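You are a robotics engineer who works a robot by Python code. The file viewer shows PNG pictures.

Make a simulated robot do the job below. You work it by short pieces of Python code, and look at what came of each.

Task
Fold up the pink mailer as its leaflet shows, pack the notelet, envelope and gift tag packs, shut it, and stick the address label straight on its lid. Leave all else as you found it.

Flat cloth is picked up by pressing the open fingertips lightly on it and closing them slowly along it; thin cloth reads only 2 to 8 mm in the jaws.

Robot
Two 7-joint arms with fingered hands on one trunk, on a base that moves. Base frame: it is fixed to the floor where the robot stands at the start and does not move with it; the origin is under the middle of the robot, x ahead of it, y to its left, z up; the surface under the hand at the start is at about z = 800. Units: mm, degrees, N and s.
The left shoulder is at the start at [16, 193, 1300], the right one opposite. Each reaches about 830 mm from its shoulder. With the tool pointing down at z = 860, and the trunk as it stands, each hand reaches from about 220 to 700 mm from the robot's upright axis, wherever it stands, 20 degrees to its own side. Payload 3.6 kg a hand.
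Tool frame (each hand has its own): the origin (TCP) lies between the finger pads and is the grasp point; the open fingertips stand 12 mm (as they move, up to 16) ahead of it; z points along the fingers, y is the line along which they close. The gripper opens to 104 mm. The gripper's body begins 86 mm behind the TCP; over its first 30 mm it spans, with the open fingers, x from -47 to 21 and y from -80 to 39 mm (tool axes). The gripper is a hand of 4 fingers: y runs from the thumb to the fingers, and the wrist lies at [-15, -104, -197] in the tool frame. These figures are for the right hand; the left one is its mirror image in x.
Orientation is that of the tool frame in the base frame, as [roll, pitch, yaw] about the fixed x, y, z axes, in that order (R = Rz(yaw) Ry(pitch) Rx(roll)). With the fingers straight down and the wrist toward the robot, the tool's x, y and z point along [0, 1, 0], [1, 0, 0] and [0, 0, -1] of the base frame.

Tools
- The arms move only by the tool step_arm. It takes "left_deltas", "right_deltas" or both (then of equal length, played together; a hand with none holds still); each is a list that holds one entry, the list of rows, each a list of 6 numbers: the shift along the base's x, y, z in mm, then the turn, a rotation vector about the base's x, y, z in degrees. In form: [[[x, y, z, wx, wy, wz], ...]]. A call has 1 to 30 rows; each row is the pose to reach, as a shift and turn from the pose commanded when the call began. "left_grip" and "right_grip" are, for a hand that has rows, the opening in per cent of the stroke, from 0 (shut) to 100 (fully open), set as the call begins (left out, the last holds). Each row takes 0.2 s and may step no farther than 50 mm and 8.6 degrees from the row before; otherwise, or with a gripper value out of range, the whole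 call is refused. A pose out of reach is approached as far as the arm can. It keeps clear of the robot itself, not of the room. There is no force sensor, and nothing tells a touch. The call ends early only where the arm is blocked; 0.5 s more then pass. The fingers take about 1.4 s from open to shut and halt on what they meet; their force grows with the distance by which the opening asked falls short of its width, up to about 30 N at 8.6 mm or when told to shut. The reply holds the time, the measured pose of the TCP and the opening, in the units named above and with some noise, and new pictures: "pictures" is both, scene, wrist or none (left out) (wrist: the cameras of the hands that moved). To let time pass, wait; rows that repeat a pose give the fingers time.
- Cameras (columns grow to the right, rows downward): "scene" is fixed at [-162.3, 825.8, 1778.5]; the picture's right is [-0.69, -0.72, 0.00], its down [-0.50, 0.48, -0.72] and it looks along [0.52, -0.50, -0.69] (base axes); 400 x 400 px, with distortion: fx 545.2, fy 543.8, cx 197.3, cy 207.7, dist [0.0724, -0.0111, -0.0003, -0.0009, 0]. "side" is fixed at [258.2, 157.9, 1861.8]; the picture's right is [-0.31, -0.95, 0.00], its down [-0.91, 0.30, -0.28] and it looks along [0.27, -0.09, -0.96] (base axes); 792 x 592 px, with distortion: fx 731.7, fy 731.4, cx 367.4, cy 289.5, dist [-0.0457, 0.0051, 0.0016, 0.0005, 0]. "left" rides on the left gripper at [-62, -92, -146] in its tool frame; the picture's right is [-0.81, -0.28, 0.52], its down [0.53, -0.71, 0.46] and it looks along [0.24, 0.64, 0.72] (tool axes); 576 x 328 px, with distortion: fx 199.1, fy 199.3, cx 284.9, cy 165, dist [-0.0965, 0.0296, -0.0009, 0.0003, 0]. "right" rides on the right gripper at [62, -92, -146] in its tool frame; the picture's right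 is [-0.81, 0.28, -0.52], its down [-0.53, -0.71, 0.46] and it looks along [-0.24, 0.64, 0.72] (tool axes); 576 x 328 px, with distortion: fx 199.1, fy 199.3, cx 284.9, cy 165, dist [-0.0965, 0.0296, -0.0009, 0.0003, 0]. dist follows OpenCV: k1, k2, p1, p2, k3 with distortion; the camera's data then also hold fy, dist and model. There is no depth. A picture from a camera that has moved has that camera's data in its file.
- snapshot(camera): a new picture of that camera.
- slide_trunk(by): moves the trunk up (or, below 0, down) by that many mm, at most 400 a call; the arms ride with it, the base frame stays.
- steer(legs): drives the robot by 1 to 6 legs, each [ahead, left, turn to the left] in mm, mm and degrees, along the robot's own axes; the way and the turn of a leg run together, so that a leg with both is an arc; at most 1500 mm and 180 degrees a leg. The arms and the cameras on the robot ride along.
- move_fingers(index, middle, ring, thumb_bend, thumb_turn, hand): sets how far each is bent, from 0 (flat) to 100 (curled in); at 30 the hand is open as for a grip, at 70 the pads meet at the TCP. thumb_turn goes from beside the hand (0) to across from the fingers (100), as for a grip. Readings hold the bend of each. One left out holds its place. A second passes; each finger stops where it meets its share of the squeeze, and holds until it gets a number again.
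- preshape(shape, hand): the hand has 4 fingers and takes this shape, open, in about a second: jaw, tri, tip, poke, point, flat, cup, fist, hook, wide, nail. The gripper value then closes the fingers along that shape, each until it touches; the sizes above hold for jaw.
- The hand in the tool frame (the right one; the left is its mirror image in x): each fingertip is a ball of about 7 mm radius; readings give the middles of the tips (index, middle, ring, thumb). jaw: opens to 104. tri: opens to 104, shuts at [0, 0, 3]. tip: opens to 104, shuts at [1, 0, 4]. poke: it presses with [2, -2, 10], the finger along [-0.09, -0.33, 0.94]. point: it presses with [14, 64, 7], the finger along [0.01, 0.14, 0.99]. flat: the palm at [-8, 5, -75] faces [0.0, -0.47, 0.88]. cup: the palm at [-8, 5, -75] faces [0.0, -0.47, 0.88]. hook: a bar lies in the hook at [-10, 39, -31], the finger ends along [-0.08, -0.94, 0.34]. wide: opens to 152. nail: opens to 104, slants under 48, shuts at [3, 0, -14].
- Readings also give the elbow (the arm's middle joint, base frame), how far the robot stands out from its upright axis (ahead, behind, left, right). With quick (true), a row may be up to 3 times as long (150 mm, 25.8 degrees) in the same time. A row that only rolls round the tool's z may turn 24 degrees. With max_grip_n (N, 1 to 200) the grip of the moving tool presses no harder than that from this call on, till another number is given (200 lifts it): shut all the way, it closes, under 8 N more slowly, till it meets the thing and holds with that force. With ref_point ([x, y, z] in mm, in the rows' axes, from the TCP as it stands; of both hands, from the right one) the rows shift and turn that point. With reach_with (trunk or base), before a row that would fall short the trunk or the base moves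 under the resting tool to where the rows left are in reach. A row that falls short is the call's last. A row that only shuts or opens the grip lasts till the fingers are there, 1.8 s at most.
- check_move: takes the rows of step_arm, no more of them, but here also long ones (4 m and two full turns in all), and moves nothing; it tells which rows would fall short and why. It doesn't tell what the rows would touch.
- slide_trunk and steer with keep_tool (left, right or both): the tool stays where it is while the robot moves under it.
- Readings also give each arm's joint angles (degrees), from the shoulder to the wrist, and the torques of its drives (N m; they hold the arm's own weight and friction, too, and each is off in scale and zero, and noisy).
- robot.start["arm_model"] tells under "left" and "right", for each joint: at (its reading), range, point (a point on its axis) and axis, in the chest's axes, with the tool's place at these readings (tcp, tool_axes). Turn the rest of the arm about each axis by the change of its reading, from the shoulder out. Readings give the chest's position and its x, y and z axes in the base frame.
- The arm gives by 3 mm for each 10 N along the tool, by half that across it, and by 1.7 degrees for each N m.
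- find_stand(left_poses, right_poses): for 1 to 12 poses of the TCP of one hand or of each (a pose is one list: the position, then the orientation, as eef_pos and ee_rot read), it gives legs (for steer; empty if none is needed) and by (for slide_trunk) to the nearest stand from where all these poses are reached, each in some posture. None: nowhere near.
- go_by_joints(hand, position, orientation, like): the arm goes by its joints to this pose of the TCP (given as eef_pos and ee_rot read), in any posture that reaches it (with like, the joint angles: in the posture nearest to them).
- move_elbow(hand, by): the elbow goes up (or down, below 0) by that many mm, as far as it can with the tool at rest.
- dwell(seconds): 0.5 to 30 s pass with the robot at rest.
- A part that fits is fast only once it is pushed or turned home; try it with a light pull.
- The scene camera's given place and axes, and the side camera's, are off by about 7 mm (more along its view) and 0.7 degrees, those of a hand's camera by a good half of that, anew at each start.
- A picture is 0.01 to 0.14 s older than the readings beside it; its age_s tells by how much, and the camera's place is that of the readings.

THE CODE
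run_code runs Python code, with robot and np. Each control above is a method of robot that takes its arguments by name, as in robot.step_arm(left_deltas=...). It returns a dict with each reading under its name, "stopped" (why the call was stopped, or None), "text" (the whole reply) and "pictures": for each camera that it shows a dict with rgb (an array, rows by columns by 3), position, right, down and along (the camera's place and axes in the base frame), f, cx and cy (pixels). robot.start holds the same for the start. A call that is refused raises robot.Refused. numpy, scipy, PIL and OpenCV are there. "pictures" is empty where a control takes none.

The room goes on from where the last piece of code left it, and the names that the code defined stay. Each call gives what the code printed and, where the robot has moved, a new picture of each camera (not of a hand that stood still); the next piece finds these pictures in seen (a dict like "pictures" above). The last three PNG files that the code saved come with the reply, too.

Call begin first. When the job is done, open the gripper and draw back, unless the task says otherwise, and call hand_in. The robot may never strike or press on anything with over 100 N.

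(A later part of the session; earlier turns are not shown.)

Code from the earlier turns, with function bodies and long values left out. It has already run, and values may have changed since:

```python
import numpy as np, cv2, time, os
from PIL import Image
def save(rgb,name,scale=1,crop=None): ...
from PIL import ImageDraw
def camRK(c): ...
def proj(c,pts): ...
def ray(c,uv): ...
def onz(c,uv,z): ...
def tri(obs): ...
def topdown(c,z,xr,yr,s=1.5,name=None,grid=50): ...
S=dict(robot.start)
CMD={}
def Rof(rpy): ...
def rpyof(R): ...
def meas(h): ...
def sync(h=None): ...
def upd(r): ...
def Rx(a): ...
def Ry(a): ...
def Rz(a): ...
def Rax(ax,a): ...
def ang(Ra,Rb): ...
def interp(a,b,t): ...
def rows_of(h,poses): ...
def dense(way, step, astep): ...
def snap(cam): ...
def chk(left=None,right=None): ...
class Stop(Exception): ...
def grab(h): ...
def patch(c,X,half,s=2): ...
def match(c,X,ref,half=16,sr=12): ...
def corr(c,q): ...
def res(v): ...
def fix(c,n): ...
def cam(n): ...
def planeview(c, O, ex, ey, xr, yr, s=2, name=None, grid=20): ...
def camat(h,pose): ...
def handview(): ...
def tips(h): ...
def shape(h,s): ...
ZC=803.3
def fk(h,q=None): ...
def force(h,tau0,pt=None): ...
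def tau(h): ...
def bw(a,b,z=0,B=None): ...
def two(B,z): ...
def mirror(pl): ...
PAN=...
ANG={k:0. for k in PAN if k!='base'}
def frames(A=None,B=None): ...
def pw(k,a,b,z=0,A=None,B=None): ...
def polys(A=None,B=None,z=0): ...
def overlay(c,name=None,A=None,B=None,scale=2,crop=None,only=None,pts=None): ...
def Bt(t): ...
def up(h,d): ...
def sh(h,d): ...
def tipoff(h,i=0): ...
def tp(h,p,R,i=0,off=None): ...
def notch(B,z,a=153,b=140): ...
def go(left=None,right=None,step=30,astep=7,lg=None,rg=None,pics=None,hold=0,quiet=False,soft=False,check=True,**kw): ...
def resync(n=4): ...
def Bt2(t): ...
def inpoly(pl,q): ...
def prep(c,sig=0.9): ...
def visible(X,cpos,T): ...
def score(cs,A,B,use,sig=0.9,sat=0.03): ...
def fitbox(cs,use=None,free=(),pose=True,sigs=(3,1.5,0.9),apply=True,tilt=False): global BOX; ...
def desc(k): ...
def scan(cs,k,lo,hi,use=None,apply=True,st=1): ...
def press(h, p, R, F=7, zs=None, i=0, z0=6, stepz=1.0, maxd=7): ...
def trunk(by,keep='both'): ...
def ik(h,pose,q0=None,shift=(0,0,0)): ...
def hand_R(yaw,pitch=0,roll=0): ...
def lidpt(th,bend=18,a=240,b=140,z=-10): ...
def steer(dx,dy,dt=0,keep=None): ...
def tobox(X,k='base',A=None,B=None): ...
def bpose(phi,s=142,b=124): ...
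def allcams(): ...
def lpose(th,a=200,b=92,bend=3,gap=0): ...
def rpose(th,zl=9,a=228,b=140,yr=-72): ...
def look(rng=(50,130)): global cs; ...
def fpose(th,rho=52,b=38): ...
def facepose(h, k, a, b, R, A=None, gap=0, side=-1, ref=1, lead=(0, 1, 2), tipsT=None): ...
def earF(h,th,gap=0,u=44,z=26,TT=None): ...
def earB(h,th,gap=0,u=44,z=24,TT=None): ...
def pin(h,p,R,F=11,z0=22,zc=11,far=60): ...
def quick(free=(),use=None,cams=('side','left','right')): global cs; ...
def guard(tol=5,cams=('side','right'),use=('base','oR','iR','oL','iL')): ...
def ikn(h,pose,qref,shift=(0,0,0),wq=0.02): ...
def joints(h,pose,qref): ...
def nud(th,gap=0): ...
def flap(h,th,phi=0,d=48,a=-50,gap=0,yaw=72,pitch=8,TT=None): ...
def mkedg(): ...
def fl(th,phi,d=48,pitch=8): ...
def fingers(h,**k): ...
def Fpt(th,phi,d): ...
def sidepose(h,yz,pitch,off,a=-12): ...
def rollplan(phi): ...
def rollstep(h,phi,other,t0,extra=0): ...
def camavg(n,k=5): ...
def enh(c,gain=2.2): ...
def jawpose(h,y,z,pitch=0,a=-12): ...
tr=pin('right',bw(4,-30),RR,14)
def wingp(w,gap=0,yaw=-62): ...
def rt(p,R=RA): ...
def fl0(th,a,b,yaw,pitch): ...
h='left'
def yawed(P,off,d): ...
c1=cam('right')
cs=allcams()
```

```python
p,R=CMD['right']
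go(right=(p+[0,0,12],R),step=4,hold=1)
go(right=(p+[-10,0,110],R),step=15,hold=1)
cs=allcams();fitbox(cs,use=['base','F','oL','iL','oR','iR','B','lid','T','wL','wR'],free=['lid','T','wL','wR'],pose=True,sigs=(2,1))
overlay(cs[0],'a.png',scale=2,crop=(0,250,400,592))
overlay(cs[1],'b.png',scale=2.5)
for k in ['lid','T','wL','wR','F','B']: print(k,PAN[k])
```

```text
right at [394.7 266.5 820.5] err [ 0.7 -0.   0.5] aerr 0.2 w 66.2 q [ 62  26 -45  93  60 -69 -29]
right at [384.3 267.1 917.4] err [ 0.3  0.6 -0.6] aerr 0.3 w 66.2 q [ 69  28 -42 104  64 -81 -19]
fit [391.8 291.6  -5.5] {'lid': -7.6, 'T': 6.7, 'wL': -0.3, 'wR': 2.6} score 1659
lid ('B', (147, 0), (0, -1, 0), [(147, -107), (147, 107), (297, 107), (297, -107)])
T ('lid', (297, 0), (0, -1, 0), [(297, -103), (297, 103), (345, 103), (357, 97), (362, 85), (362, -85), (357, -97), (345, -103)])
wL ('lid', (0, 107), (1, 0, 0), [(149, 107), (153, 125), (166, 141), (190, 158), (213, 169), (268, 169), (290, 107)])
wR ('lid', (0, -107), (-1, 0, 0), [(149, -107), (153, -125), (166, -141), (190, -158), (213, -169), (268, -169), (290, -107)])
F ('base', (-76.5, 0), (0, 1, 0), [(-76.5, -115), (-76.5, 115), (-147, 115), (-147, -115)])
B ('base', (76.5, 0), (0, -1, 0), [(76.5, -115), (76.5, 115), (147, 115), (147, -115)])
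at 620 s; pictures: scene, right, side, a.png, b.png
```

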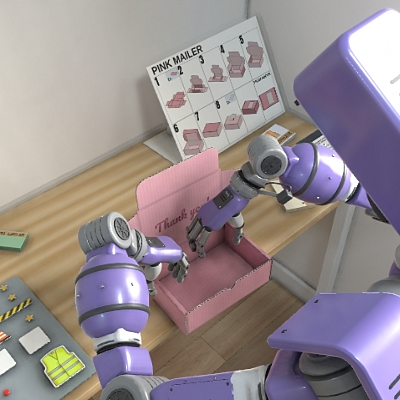

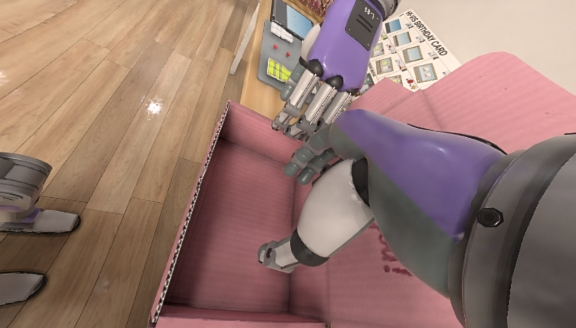

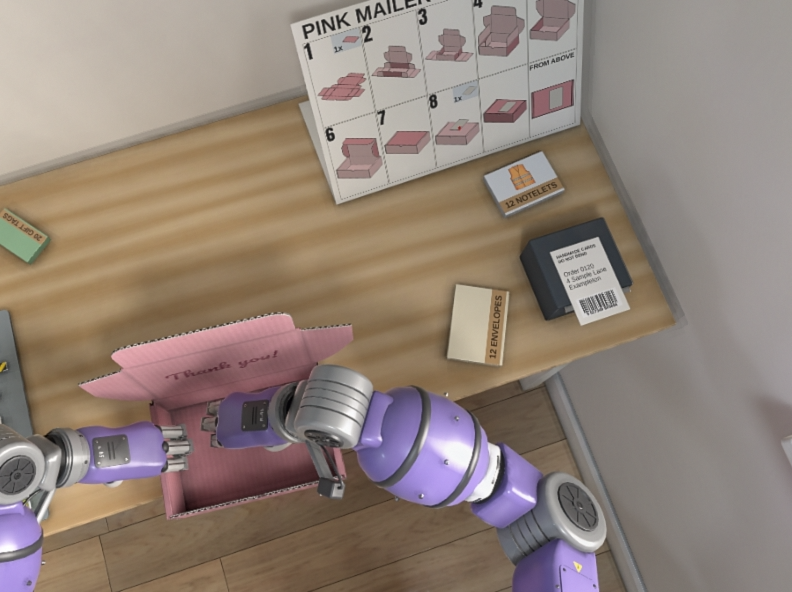

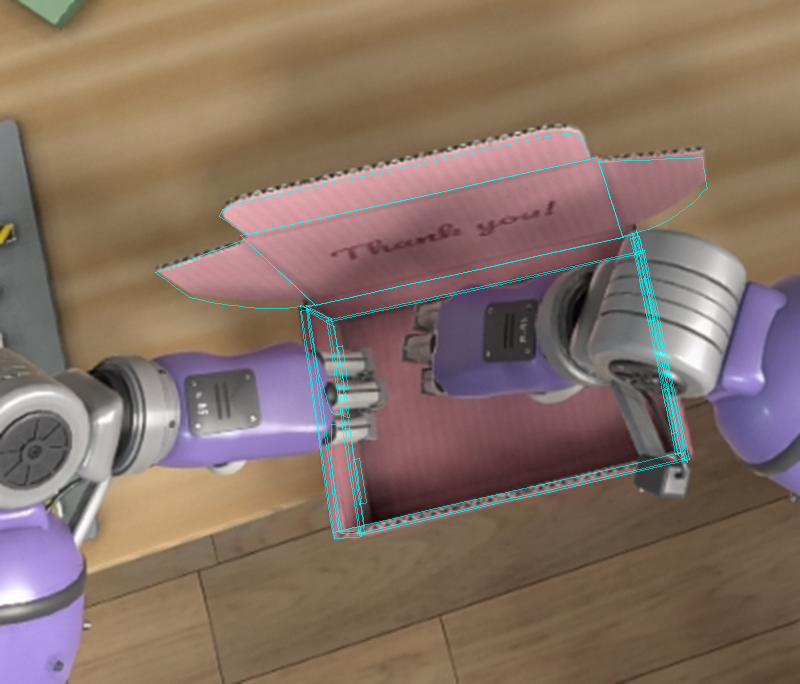

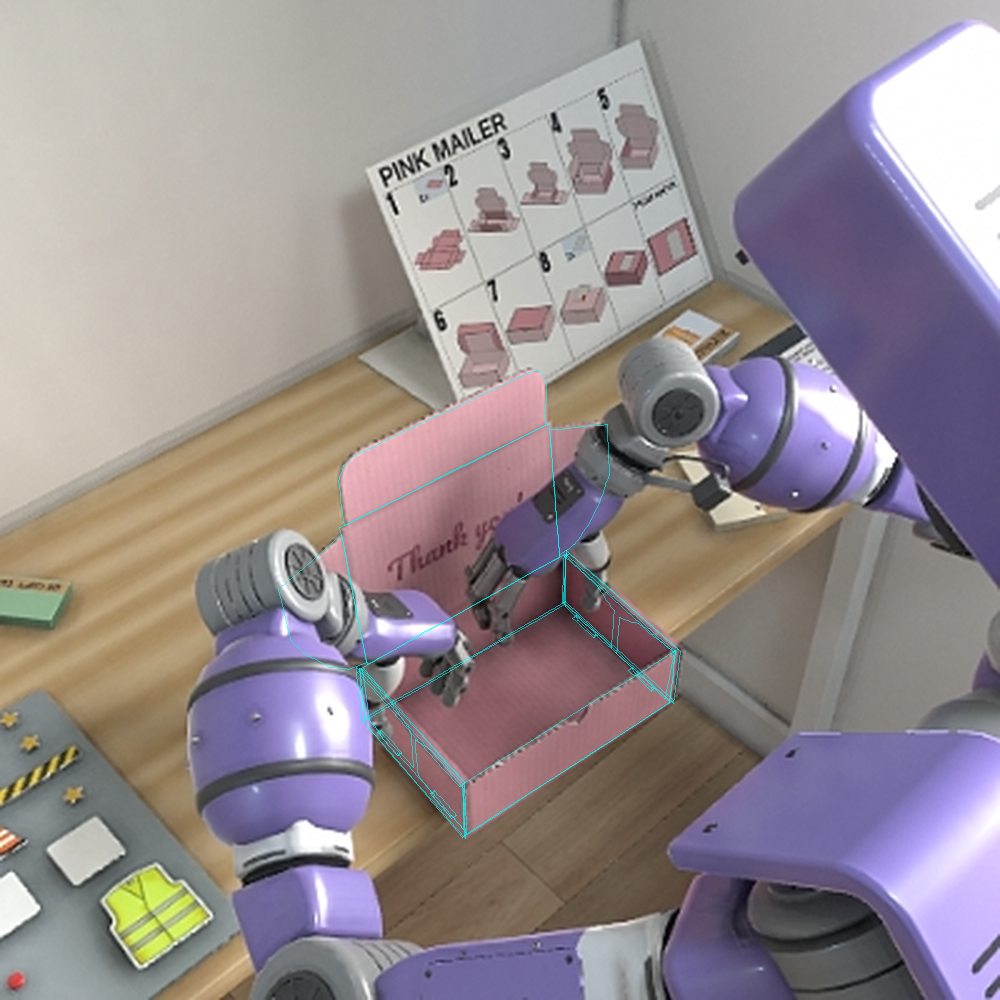

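```python
BOX=[392.8,291.5,-5.3]
go(right=jawpose('right',3.5,105),rg=45,step=15,astep=4)
steer(55,-10,0,keep='both')
go(left=jawpose('left',3.5,48),right=jawpose('right',3.5,48),step=10,hold=1)
cs=allcams();fitbox(cs,use=['base','F','oL','iL','oR','iR','B'],pose=True,sigs=(2,1))
overlay(cs[0],'a.png',scale=2,crop=(0,250,400,592))
```

```text
right at [369.8 180.1 908.5] err [-0.5  1.5  0.2] aerr 0.3 w 46.9 q [ 66  38 -36 102  80 -84 -42]
base [-49.8, 279.7, 0.6] None
left at [391.1 407.  851.9] err [-0.3  0.4  0.6] aerr 0.3 w 45.3 q [ 59  39 -36 100  82 -84 -58]
right at [370.6 178.  848.4] err [ 0.3 -0.6 -2.9] aerr 0.3 w 47.0 q [ 54  42 -38 111  75 -76 -41]
fit [394.2 289.8  -4.5] {} score 1095
at 626 s; pictures: scene, right, left, side, a.png
```

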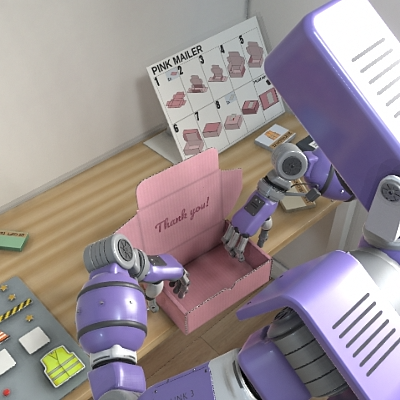

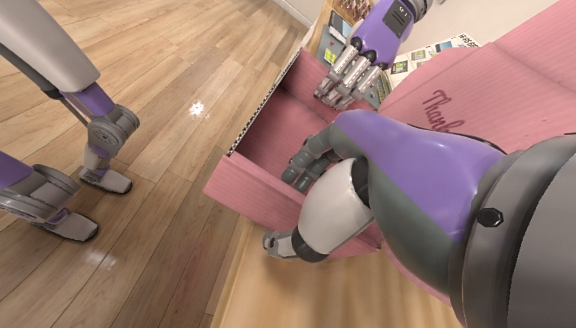

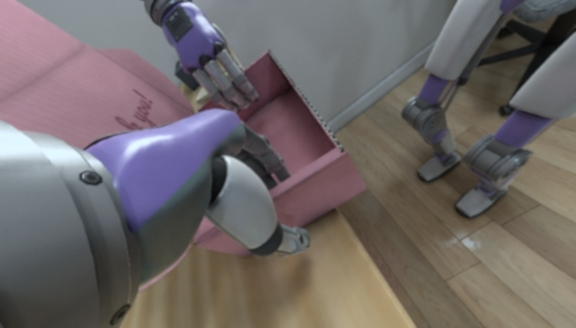

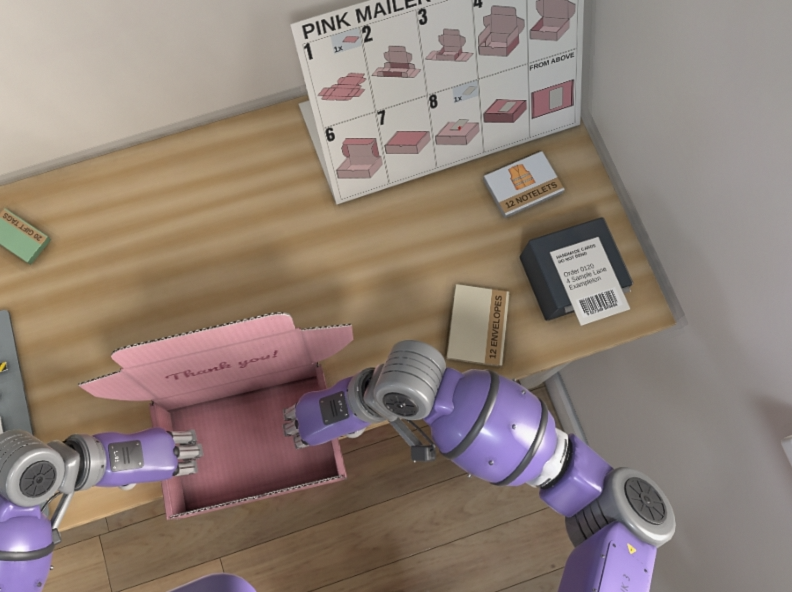

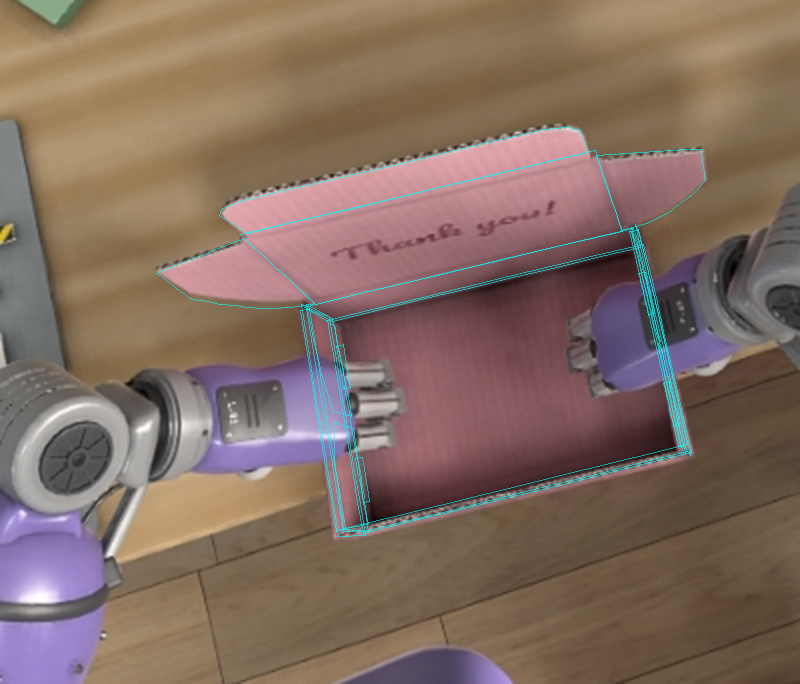

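```python
BOX=[393.2,291.0,-5.0]
go(left=jawpose('left',3.0,48),right=jawpose('right',3.0,48),lg=0,rg=0,hold=7,max_grip_n=8)
B0=list(BOX);B1=[455,280,0]
WL=[];WR=[]
for t in np.linspace(0,1,9)[1:]:
    BOX=list(np.array(B0)*(1-t)+np.array(B1)*t)
    WL.append(jawpose('left',3,49.5));WR.append(jawpose('right',3,49.5))
WL.append(jawpose('left',3,48));WR.append(jawpose('right',3,48))
go(left=WL,right=WR,step=9,hold=1)
go(left=WL[-1],right=WR[-1],lg=45,rg=45,hold=4)
go(left=jawpose('left',3,110),right=jawpose('right',3,110),step=15)
RL=hand_R(-45);RRt=hand_R(45)
go(left=(np.array([340,470,960.]),RL),right=(np.array([340,70,960.]),RRt),step=25,astep=6,hold=1)
cs=allcams();fitbox(cs,use=['base','F','oL','iL','oR','iR','B','lid','T','wL','wR'],free=['lid','T','wL','wR'],pose=True,sigs=(3,2,1))
overlay(cs[0],'a.png',scale=2,crop=(0,200,420,542))
```

```text
left at [390.7 406.  852.5] err [-0.6 -0.6  1.2] aerr 0.3 w 5.0 q [ 58  39 -36 100  82 -84 -57]
right at [369.9 176.7 849.7] err [-1.3 -0.8 -1.6] aerr 0.2 w 6.6 q [ 54  42 -38 111  75 -76 -42]
left at [440.5 394.3 851.6] err [-2.5 -0.7  0.3] aerr 0.3 w 7.0 q [ 65  33 -38  89  79 -84 -57]
right at [444.  166.5 852. ] err [1.  1.5 0.7] aerr 0.3 w 5.6 q [ 65  35 -39  90  80 -82 -56]
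left at [440.4 394.3 851.5] err [-2.6 -0.7  0.2] aerr 0.2 w 46.7 q [ 64  33 -38  89  79 -83 -57]
right at [443.8 166.1 851.9] err [0.8 1.1 0.6] aerr 0.3 w 45.3 q [ 65  35 -39  90  80 -82 -56]
left at [441.1 394.1 915. ] err [-1.9 -0.9  1.7] aerr 0.2 w 46.7 q [ 70  34 -36  94  82 -89 -50]
right at [443.1 164.1 912.5] err [ 0.1 -0.9 -0.8] aerr 0.3 w 45.3 q [ 70  36 -37  95  83 -88 -50]
left at [340.1 468.8 962. ] err [ 0.1 -1.2  2. ] aerr 0.3 w 46.7 q [ 42  60 -13 137  69 -77   5]
right at [341.1  68.6 959.3] err [ 1.1 -1.4 -0.7] aerr 0.3 w 45.3 q [ 34  71  -9 136  75 -66   2]
fit [455.  280.    0.8] {'lid': -6.7, 'T': 5.0, 'wL': -4.6, 'wR': 4.7} score 2113
at 638 s; pictures: scene, right, left, side, a.png
```

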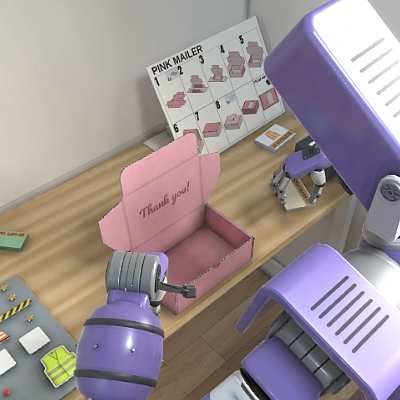

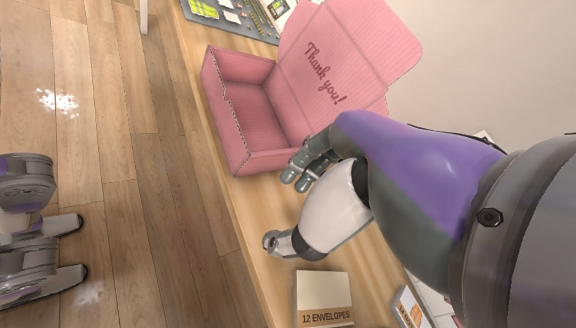

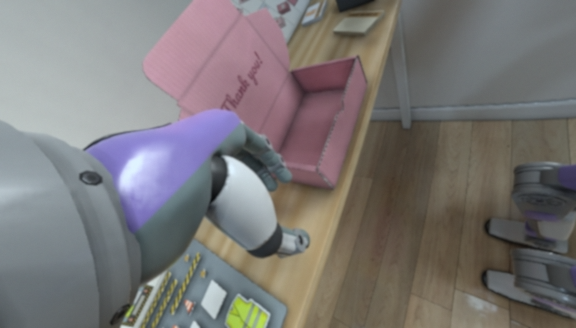

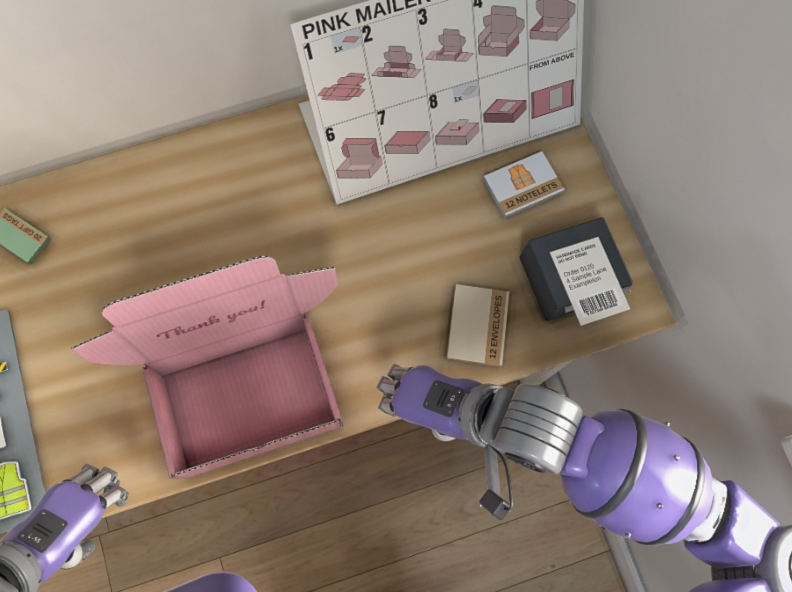

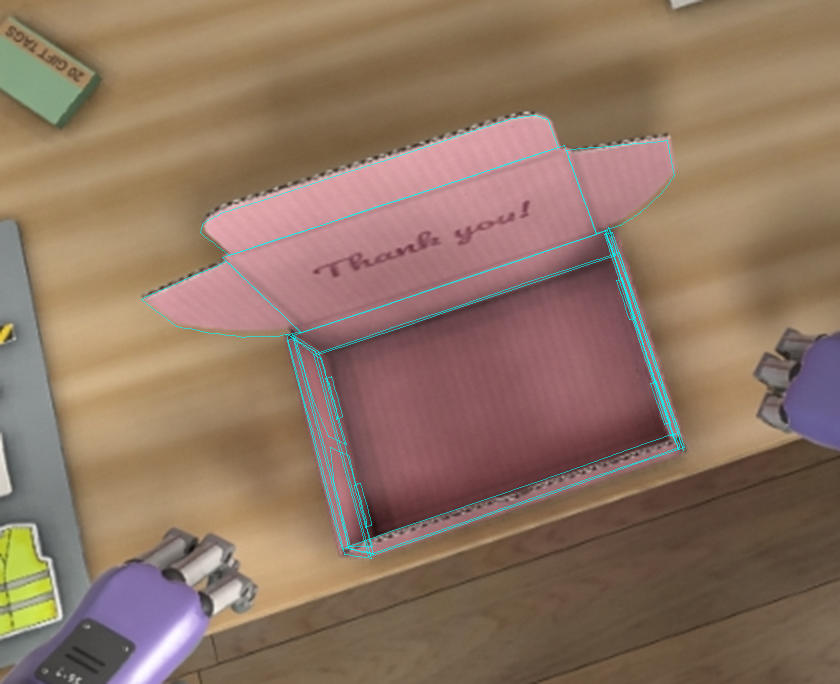

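```python
def zoom(c,box,s=6,name=None,grid=10):
    im=Image.fromarray(c['rgb']).crop(box);im=im.resize((im.width*s,im.height*s),Image.LANCZOS);D=ImageDraw.Draw(im,'RGBA')
    for u in range(int(np.ceil(box[0]/grid))*grid,box[2],grid):
        x=(u+.5-box[0])*s;D.line([(x,0),(x,im.height)],fill=(0,0,255,35));D.text((x+1,1),str(u),fill=(0,0,200,255))
    for v in range(int(np.ceil(box[1]/grid))*grid,box[3],grid):
        y=(v+.5-box[1])*s;D.line([(0,y),(im.width,y)],fill=(0,0,255,35));D.text((1,y+1),str(v),fill=(0,0,200,255))
    if name: im.save(name)
    return im
sd=camavg('side');sc=camavg('scene');rc=camavg('right')
zoom(sd,(435,140,645,380),5,'a.png');zoom(sc,(240,110,360,225),8,'b.png');zoom(rc,(280,255,440,328),7,'c.png')
```

```text
at 638 s; pictures: a.png, b.png, c.png
```

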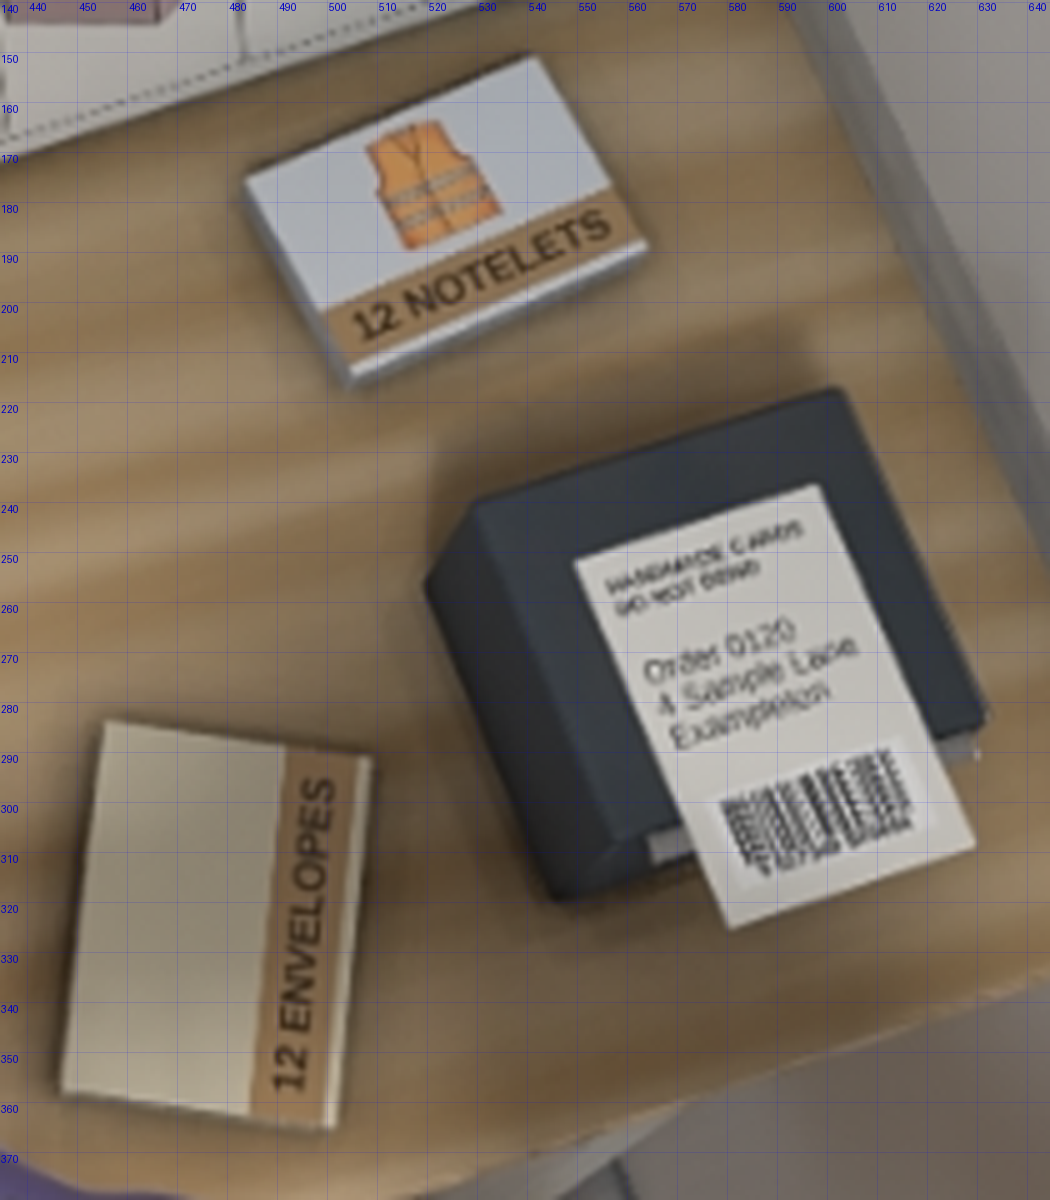

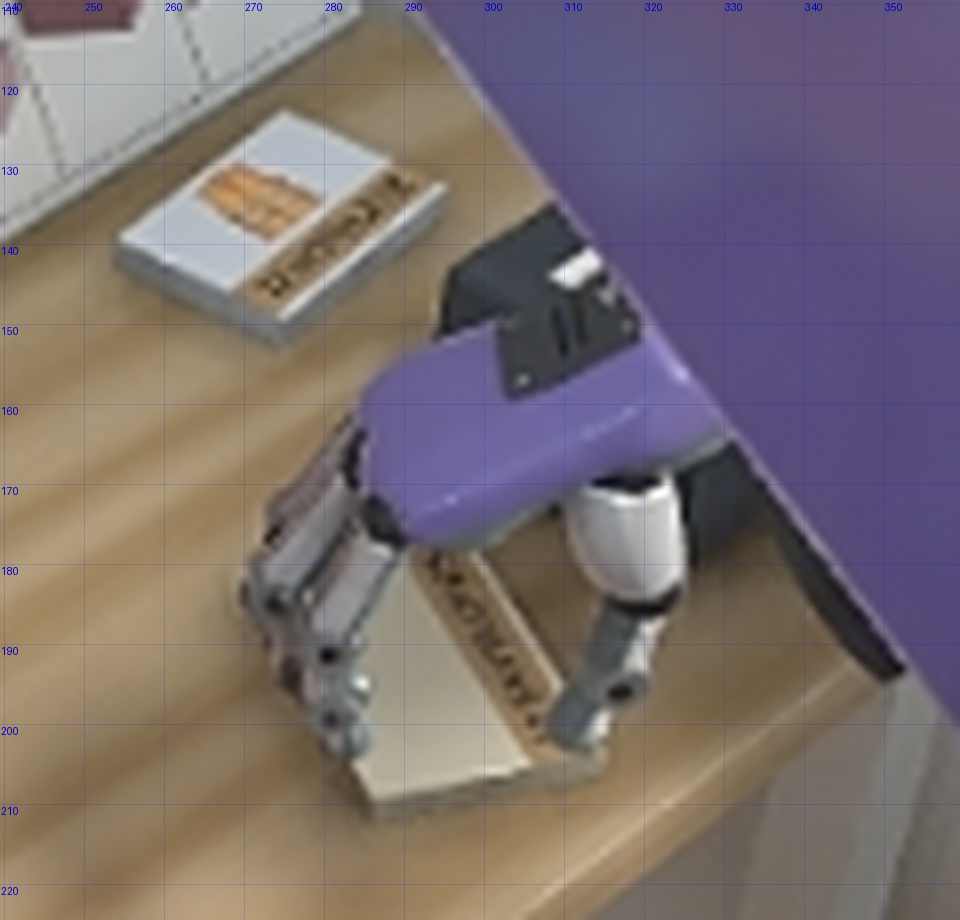

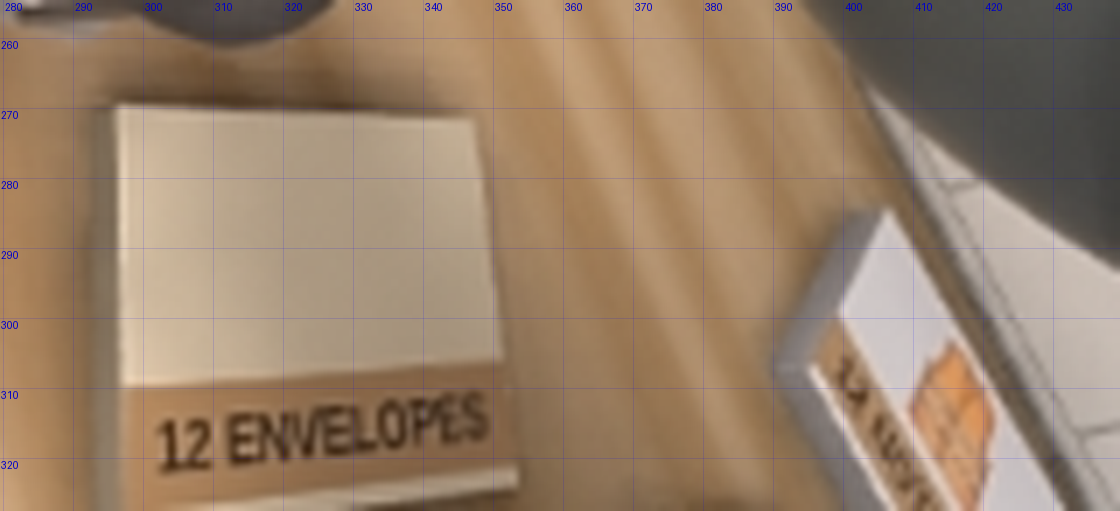

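```python
def pz(box,s,x,y): return (box[0]+x/s-.5,box[1]+y/s-.5)
A_=lambda x,y:pz((435,140),5,x,y);B_=lambda x,y:pz((240,110),8,x,y);C_=lambda x,y:pz((280,255),7,x,y)
print('env')
for o in [[(sd,A_(62,1090)),(sc,B_(372,800)),(rc,C_(116,104))],[(sd,A_(105,720)),(rc,C_(472,121))],[(sd,A_(372,757)),(rc,C_(518,485))],[(sd,A_(336,1129)),(sc,B_(607,752))]]:
    X,e=tri(o);print(X.round(1),np.round(e,1))
print('note')
for o in [[(sd,A_(245,180)),(sc,B_(118,238)),(rc,C_(889,208))],[(sd,A_(352,377)),(sc,B_(282,319)),(rc,C_(807,368))],[(sd,A_(649,246)),(sc,B_(447,186))],[(sd,A_(535,55)),(sc,B_(284,110))]]:
    X,e=tri(o);print(X.round(1),np.round(e,1))
def rect(P):
    P=np.array(P);c=P.mean(0);e1=(P[1]-P[0]+P[2]-P[3])/2;e2=(P[3]-P[0]+P[2]-P[1])/2
    print('centre',c.round(1),'e1 %.1f @%.1f'%(np.linalg.norm(e1),np.degrees(np.arctan2(e1[1],e1[0]))),'e2 %.1f @%.1f'%(np.linalg.norm(e2),np.degrees(np.arctan2(e2[1],e2[0]))));return c
rect(onz(sd,[A_(62,1090),A_(105,720),A_(372,757),A_(336,1129)],813))
rect(onz(sd,[A_(352,377),A_(245,180),A_(535,55),A_(649,246)],816))
print(onz(sc,[B_(275,347)],800.3),onz(sc,[B_(374,826)],800.3))
```

```text
env
[422.  -14.5 812.1] [0.4 0.4 0.6]
[523.8 -66.1 812.3] [0.7 0.7]
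[ 487.5 -138.   813. ] [0.6 0.6]
[385.7 -86.5 811.5] [0. 0.]
note
[ 675.7 -168.7  816.4] [0.7 0.4 1. ]
[ 603.2 -176.6  815.7] [0.8 0.3 1.1]
[ 615.7 -281.4  814.7] [0.3 0.3]
[ 687.5 -271.9  816.4] [0.5 0.5]
centre [454.6 -75.8 813. ] e1 114.3 @-26.6 e2 80.6 @-116.5
centre [ 645.8 -224.1  816. ] e1 73.2 @6.4 e2 105.0 @-83.4
[[ 606.23956298 -178.13668808  800.3       ]] [[420.8756043  -15.69544778 800.3       ]]
at 638 s; pictures: none, as the robot has not moved
```

```python
print(onz(sd,[(435,171.5),(530,141)],800.3).round())
PN=(np.array([645.8,-224.3,813.]),hand_R(6.4));PE=(np.array([454.6,-76,812.]),hand_R(63.4))
PB=(bw(8,0,14),hand_R(BOX[2]+90))
bx=S['robot x, y, heading'];print(bx,S['chest position'])
for tx,ty in [(20,160),(20,120),(0,140)]:
    shf=np.array([tx-bx[0],ty-bx[1],0]);print(tx,ty)
    for P in (PN,(PN[0]+[0,0,130],PN[1]),PE,PB,(PB[0]+[0,0,110],PB[1])):
        q,e,el=ikn('right',P,[50,45,-25,80,90,-70,-40],shf);print('  ',P[0].round(),q.round(),round(e,1),el.round())
print(S['right_elbow'] if 'right_elbow' in S else [k for k in S])
```

```text
[[ 713. -102.  800.]
 [ 716. -267.  800.]]
[-49.7, 279.7, 0.6] [-1.0, 279.7, 1206.6]
20 160
   [ 646. -224.  813.] [ 62.  42. -25.  65.  52. -55.  -8.] 0.0 [ 255. -230. 1021.]
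   [ 646. -224.  943.] [ 71.  49. -25.  76.  55. -71.  -0.] 0.0 [ 264. -257. 1067.]
   [455. -76. 812.] [ 38.  57. -25. 106.  80. -61. -43.] 0.0 [ 154. -286. 1026.]
   [463. 280. 817.] [ 50. -10. -27.  86.  35. -92. -54.] 0.0 [240.  36. 932.]
   [463. 280. 927.] [  60.  -11.  -28.   95.   40. -104.  -41.] 0.0 [281.  41. 962.]
20 120
   [ 646. -224.  813.] [ 61.  39. -25.  71.  46. -57.  -1.] 0.0 [ 254. -260. 1009.]
   [ 646. -224.  943.] [ 70.  46. -25.  82.  50. -74.   6.] 0.0 [ 269. -285. 1056.]
   [455. -76. 812.] [ 38.  51. -25. 109.  72. -64. -36.] 0.0 [ 162. -305. 1001.]
   [463. 280. 817.] [ 52. -16. -27.  80.  30. -89. -54.] 0.0 [240.  29. 943.]
   [463. 280. 927.] [  61.  -18.  -28.   89.   34. -103.  -42.] 0.0 [277.  36. 972.]
0 140
   [ 646. -224.  813.] [ 66.  37. -25.  60.  49. -55.  -8.] 0.0 [ 255. -231. 1020.]
   [ 646. -224.  943.] [ 74.  43. -25.  73.  51. -72.  -1.] 0.0 [ 265. -256. 1063.]
   [455. -76. 812.] [ 41.  50. -25. 103.  76. -65. -41.] 0.0 [ 153. -285. 1005.]
   [463. 280. 817.] [ 55. -13. -27.  77.  34. -89. -55.] 0.0 [238.  32. 948.]
   [463. 280. 927.] [  64.  -14.  -27.   87.   39. -101.  -43.] 0.0 [273.  36. 978.]
[66.0, -201.8, 1095.0]
at 638 s; pictures: none, as the robot has not moved
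```

```python
go(right=(np.array([490,-40,980.]),hand_R(8)),left=(np.array([360,590,980.]),hand_R(-20)),rg=88,step=30)
print(S['right_elbow'],S['stands out'])
steer(70,-120,-0.6)
go(right=(PN[0]+[0,0,130],PN[1]),step=25)
print(S['right_elbow'])
go(right=(PN[0]+[0,0,40],PN[1]),step=15,hold=1)
print(tips('right').round())
rc=cam('right');sd2=cam('side')
def boxpts(c,yaw,l,w,z): return [np.r_[np.array(c[:2])+Rz(yaw)[:2,:2]@np.array([i*l/2,j*w/2]),z] for i,j in((1,1),(1,-1),(-1,-1),(-1,1))]
overlay(rc,'a.png',scale=2,only=[],pts=boxpts(PN[0],6.4,73,105,816)+list(tips('right')*[1,1,0]+[0,0,800.3]))
```

```text
left at [359.4 589.5 980.4] err [-0.6 -0.5  0.4] aerr 0.4 w 46.7 q [ 17  68  18 131  70 -74  13]
right at [490.  -39.6 980.4] err [0.  0.4 0.4] aerr 0.4 w 92.2 q [ 60  58 -20 107  56 -80  18]
[141.0, -171.3, 1070.3] [612.0, 260.0, 561.0, 528.0]
base [17.3, 161.1, -0.2] None
right at [ 645.5 -223.9  941.6] err [-0.3  0.4 -1.4] aerr 0.2 w 92.2 q [ 72  47 -25  75  54 -72  -1]
[264.0, -254.6, 1065.2]
right at [ 646.7 -223.   853.4] err [0.9 1.3 0.4] aerr 0.1 w 92.2 q [ 65  44 -25  68  52 -60  -5]
[[ 699. -212.  850.]
 [ 700. -228.  849.]
 [ 703. -244.  854.]
 [ 593. -229.  850.]]
at 646 s; pictures: scene, right, left, side, a.png
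```

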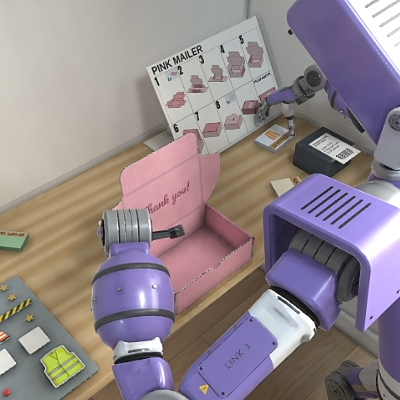

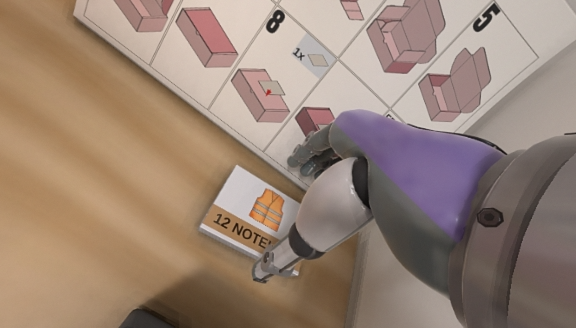

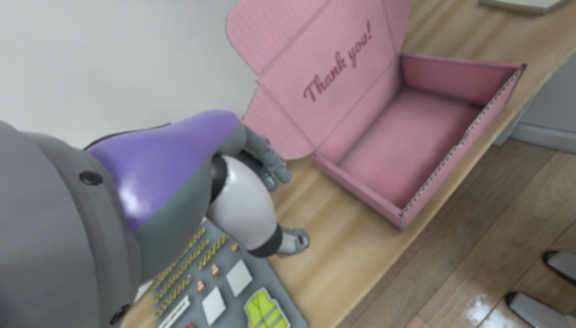

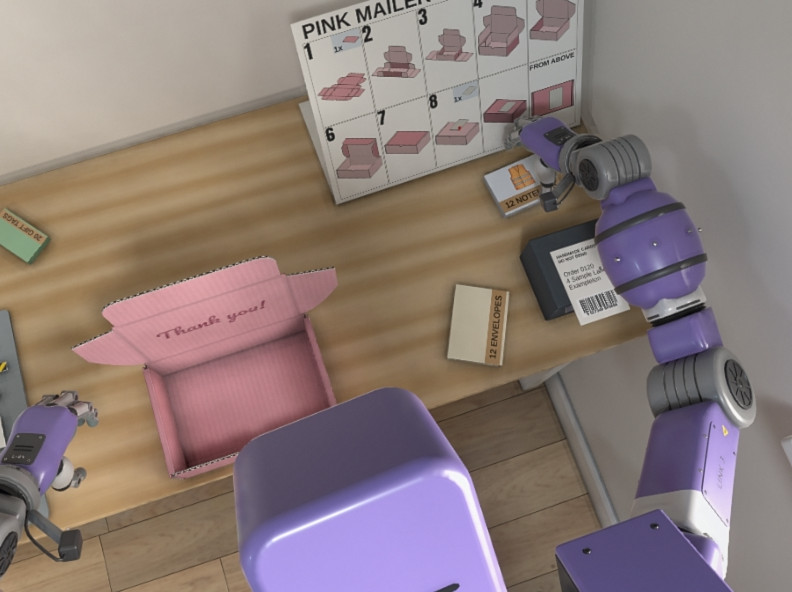

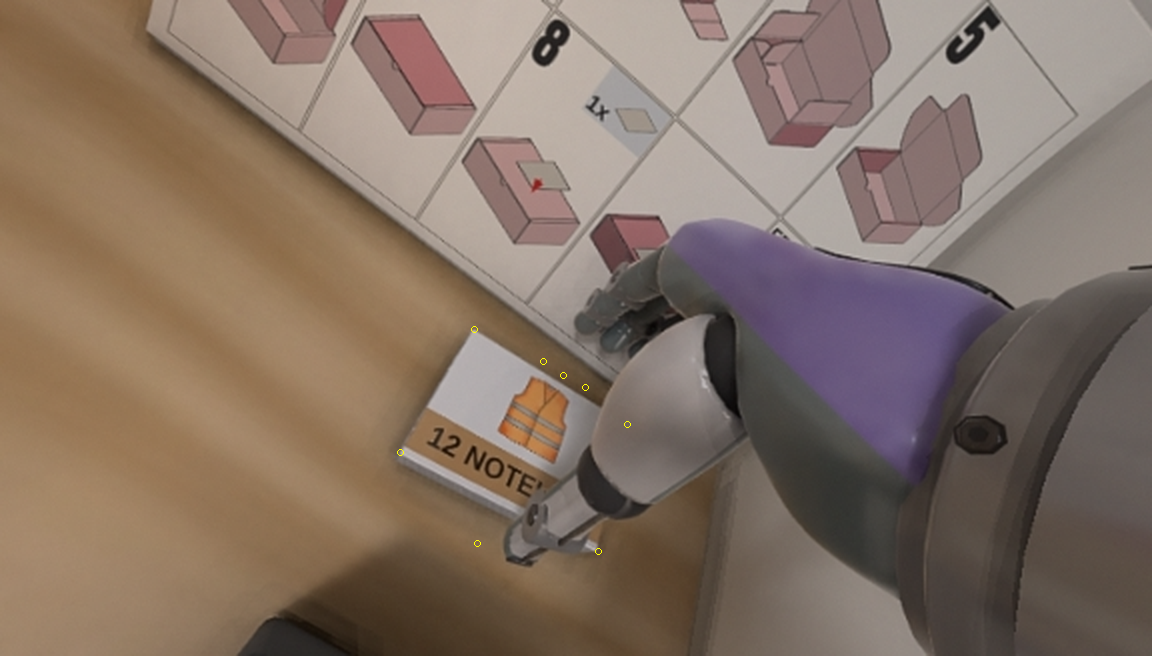

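```python
Pn=(PN[0]+[-1,3,0],PN[1])
go(right=(Pn[0]+[0,0,25],Pn[1]),rg=83,step=8,hold=1)
go(right=Pn,step=6,hold=1);print(tips('right').round())
go(right=Pn,rg=0,hold=6,max_grip_n=12);print(tips('right').round(),S['right_width'])
go(right=(Pn[0]+[-5,0,30],Pn[1]),step=6,hold=1);print(S['right_width'])
```

```text
right at [ 645.  -222.   836.9] err [ 0.2 -0.7 -1.1] aerr 0.1 w 86.0 q [ 64  43 -26  68  52 -58  -5]
right at [ 644.5 -220.6  813.1] err [-0.3  0.7  0.1] aerr 0.1 w 85.9 q [ 63  41 -26  64  52 -55  -7]
[[ 694. -209.  809.]
 [ 695. -226.  809.]
 [ 698. -242.  813.]
 [ 594. -227.  810.]]
right at [ 644.4 -220.7  813. ] err [-0.4  0.6  0. ] aerr 0.1 w 68.0 q [ 63  41 -26  64  52 -55  -7]
[[ 686. -210.  809.]
 [ 688. -228.  809.]
 [ 689. -243.  813.]
 [ 603. -224.  810.]] 68.0
right at [ 640.1 -220.3  843.5] err [0.3 1.  0.5] aerr 0.1 w 68.0 q [ 63  44 -25  70  52 -59  -4]
68.0
at 653 s; pictures: scene, right, side
```

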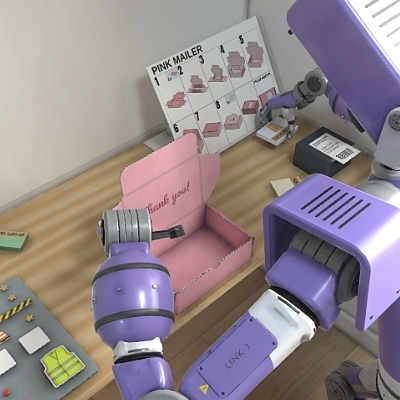

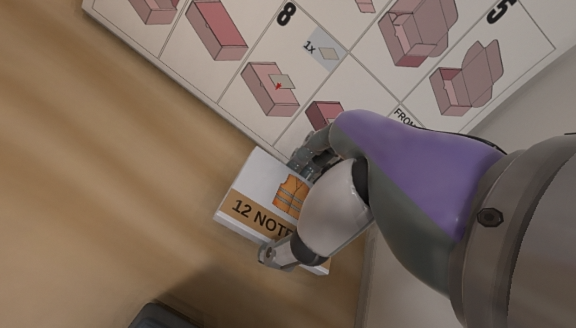

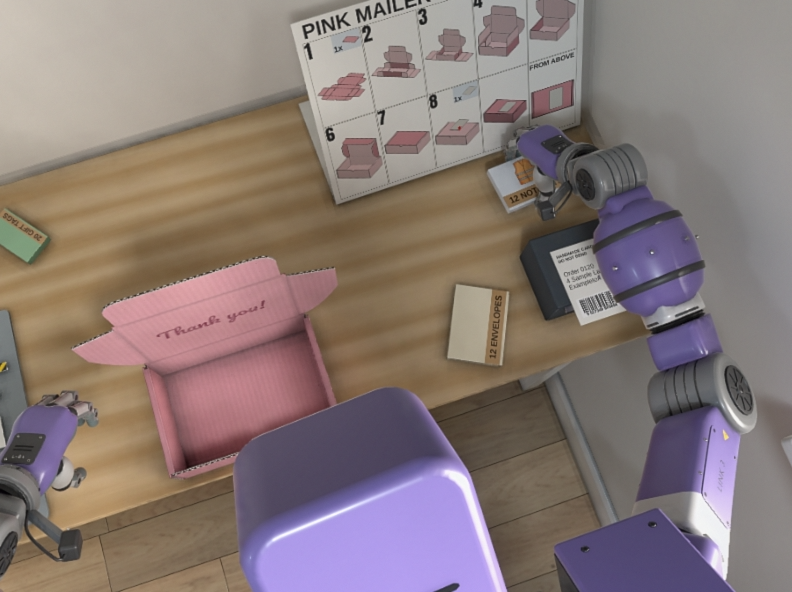

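```python
go(right=[(np.array([630,-205,930.]),Pn[1]),(np.array([500,-20,930.]),hand_R(40))],step=20,astep=5)
steer(-50,130,0)
print(S['right_width'])
Rp=hand_R(BOX[2]+90)
go(right=[(bw(-15,-110,120),hand_R(80)),(bw(0,0,105),Rp)],step=20,astep=5,hold=1)
cs=allcams();fitbox(cs,use=['base','F','oL','iL','oR','iR','B'],pose=True,sigs=(2,1),apply=False)
overlay(cs[3],'a.png',scale=2)
print(S['right_width'])
```

```text
right at [499.6 -18.5 929.3] err [-0.4  1.5 -0.7] aerr 0.2 w 67.9 q [ 56  50 -28 118  61 -76   3]
base [-27.2, 292.4, -0.3] None
68.0
right at [453.3 281.8 907.5] err [-1.7  1.8 -0.8] aerr 0.3 w 68.0 q [ 74  24 -46  94  75 -84 -40]
fit [4.546e+02 2.804e+02 3.000e-01] {} score 1259
68.0
at 664 s; pictures: scene, right, left, side, a.png
```

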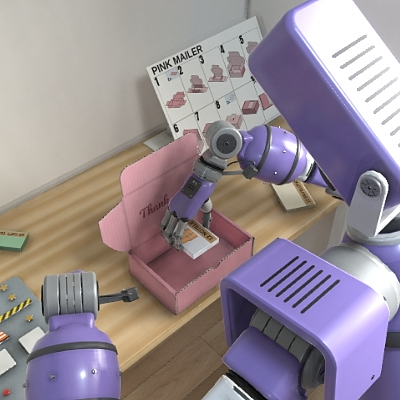

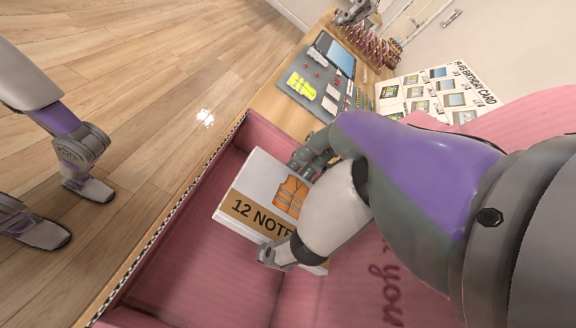

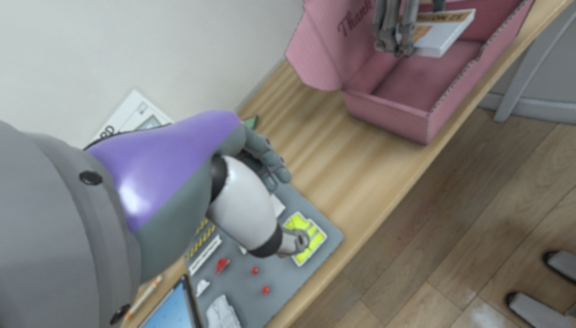

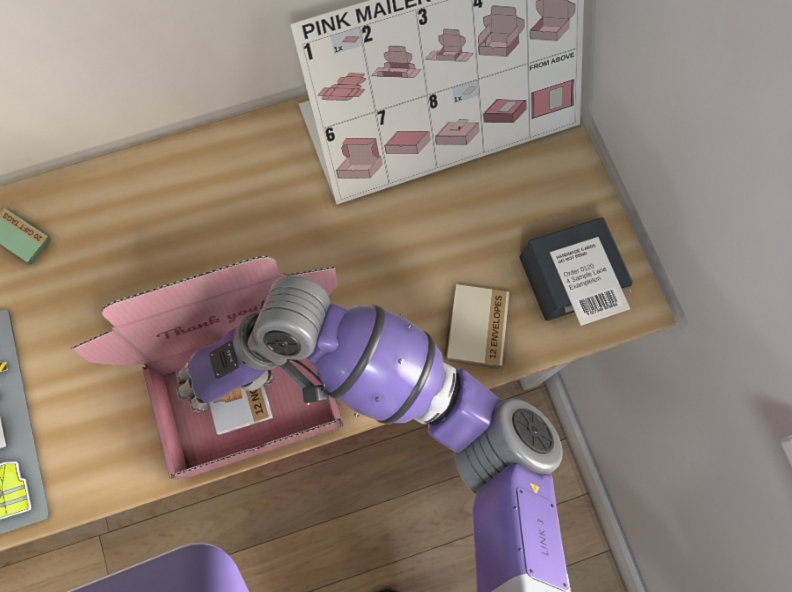

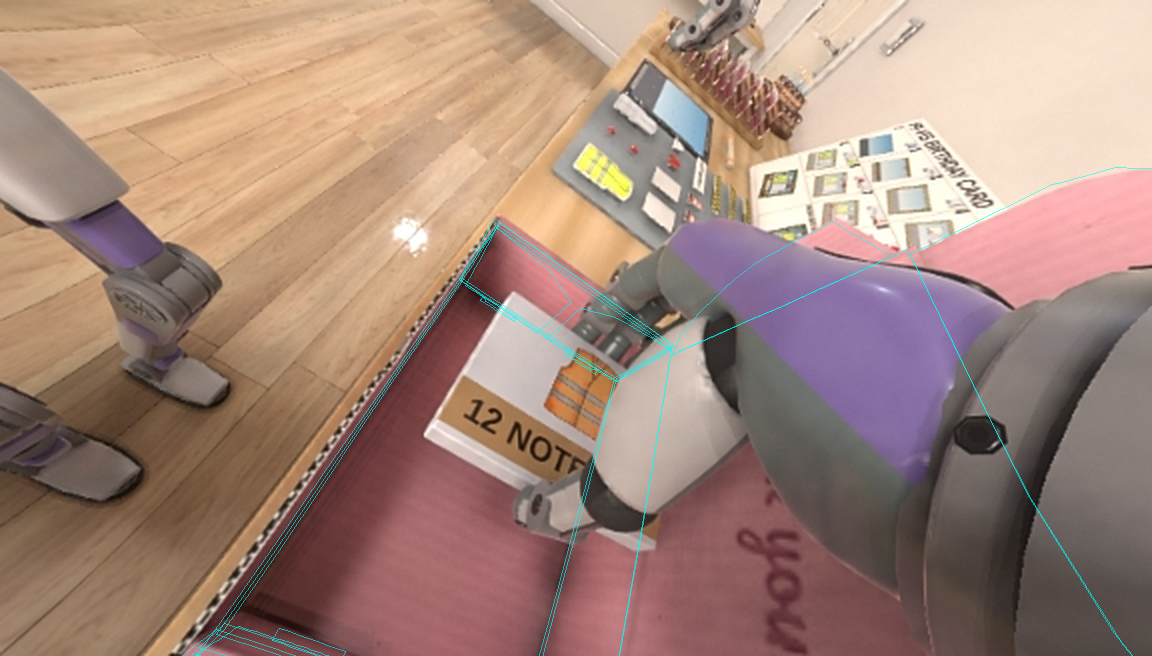

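```python
BOX=[454.8,280.2,0.5];Rp=hand_R(BOX[2]+90)
go(right=(bw(2,0,35),Rp),step=12,quiet=True)
go(right=(bw(2,0,13),Rp),step=5,hold=1)
go(right=(bw(2,0,13),Rp),rg=84,hold=4)
go(right=(bw(0,0,110),Rp),step=15,quiet=True)
go(right=(bw(-15,-140,130),hand_R(75)),step=25,rg=95)
cs=allcams()
topdown(cs[0],ZC+15.5,(350,580),(130,430),3,'a.png',grid=20)
```

```text
right at [457.7 279.3 817.1] err [ 0.9 -0.9  0.8] aerr 0.2 w 69.5 q [ 67  22 -48  85  72 -75 -50]
right at [457.6 279.2 817.2] err [ 0.8 -1.   0.9] aerr 0.2 w 87.5 q [ 67  22 -48  85  72 -75 -50]
right at [442.2 141.5 933.2] err [ 1.2  1.4 -0.1] aerr 0.3 w 95.4 q [ 64  44 -32 107  81 -83 -34]
at 672 s; pictures: scene, right, side, a.png
```

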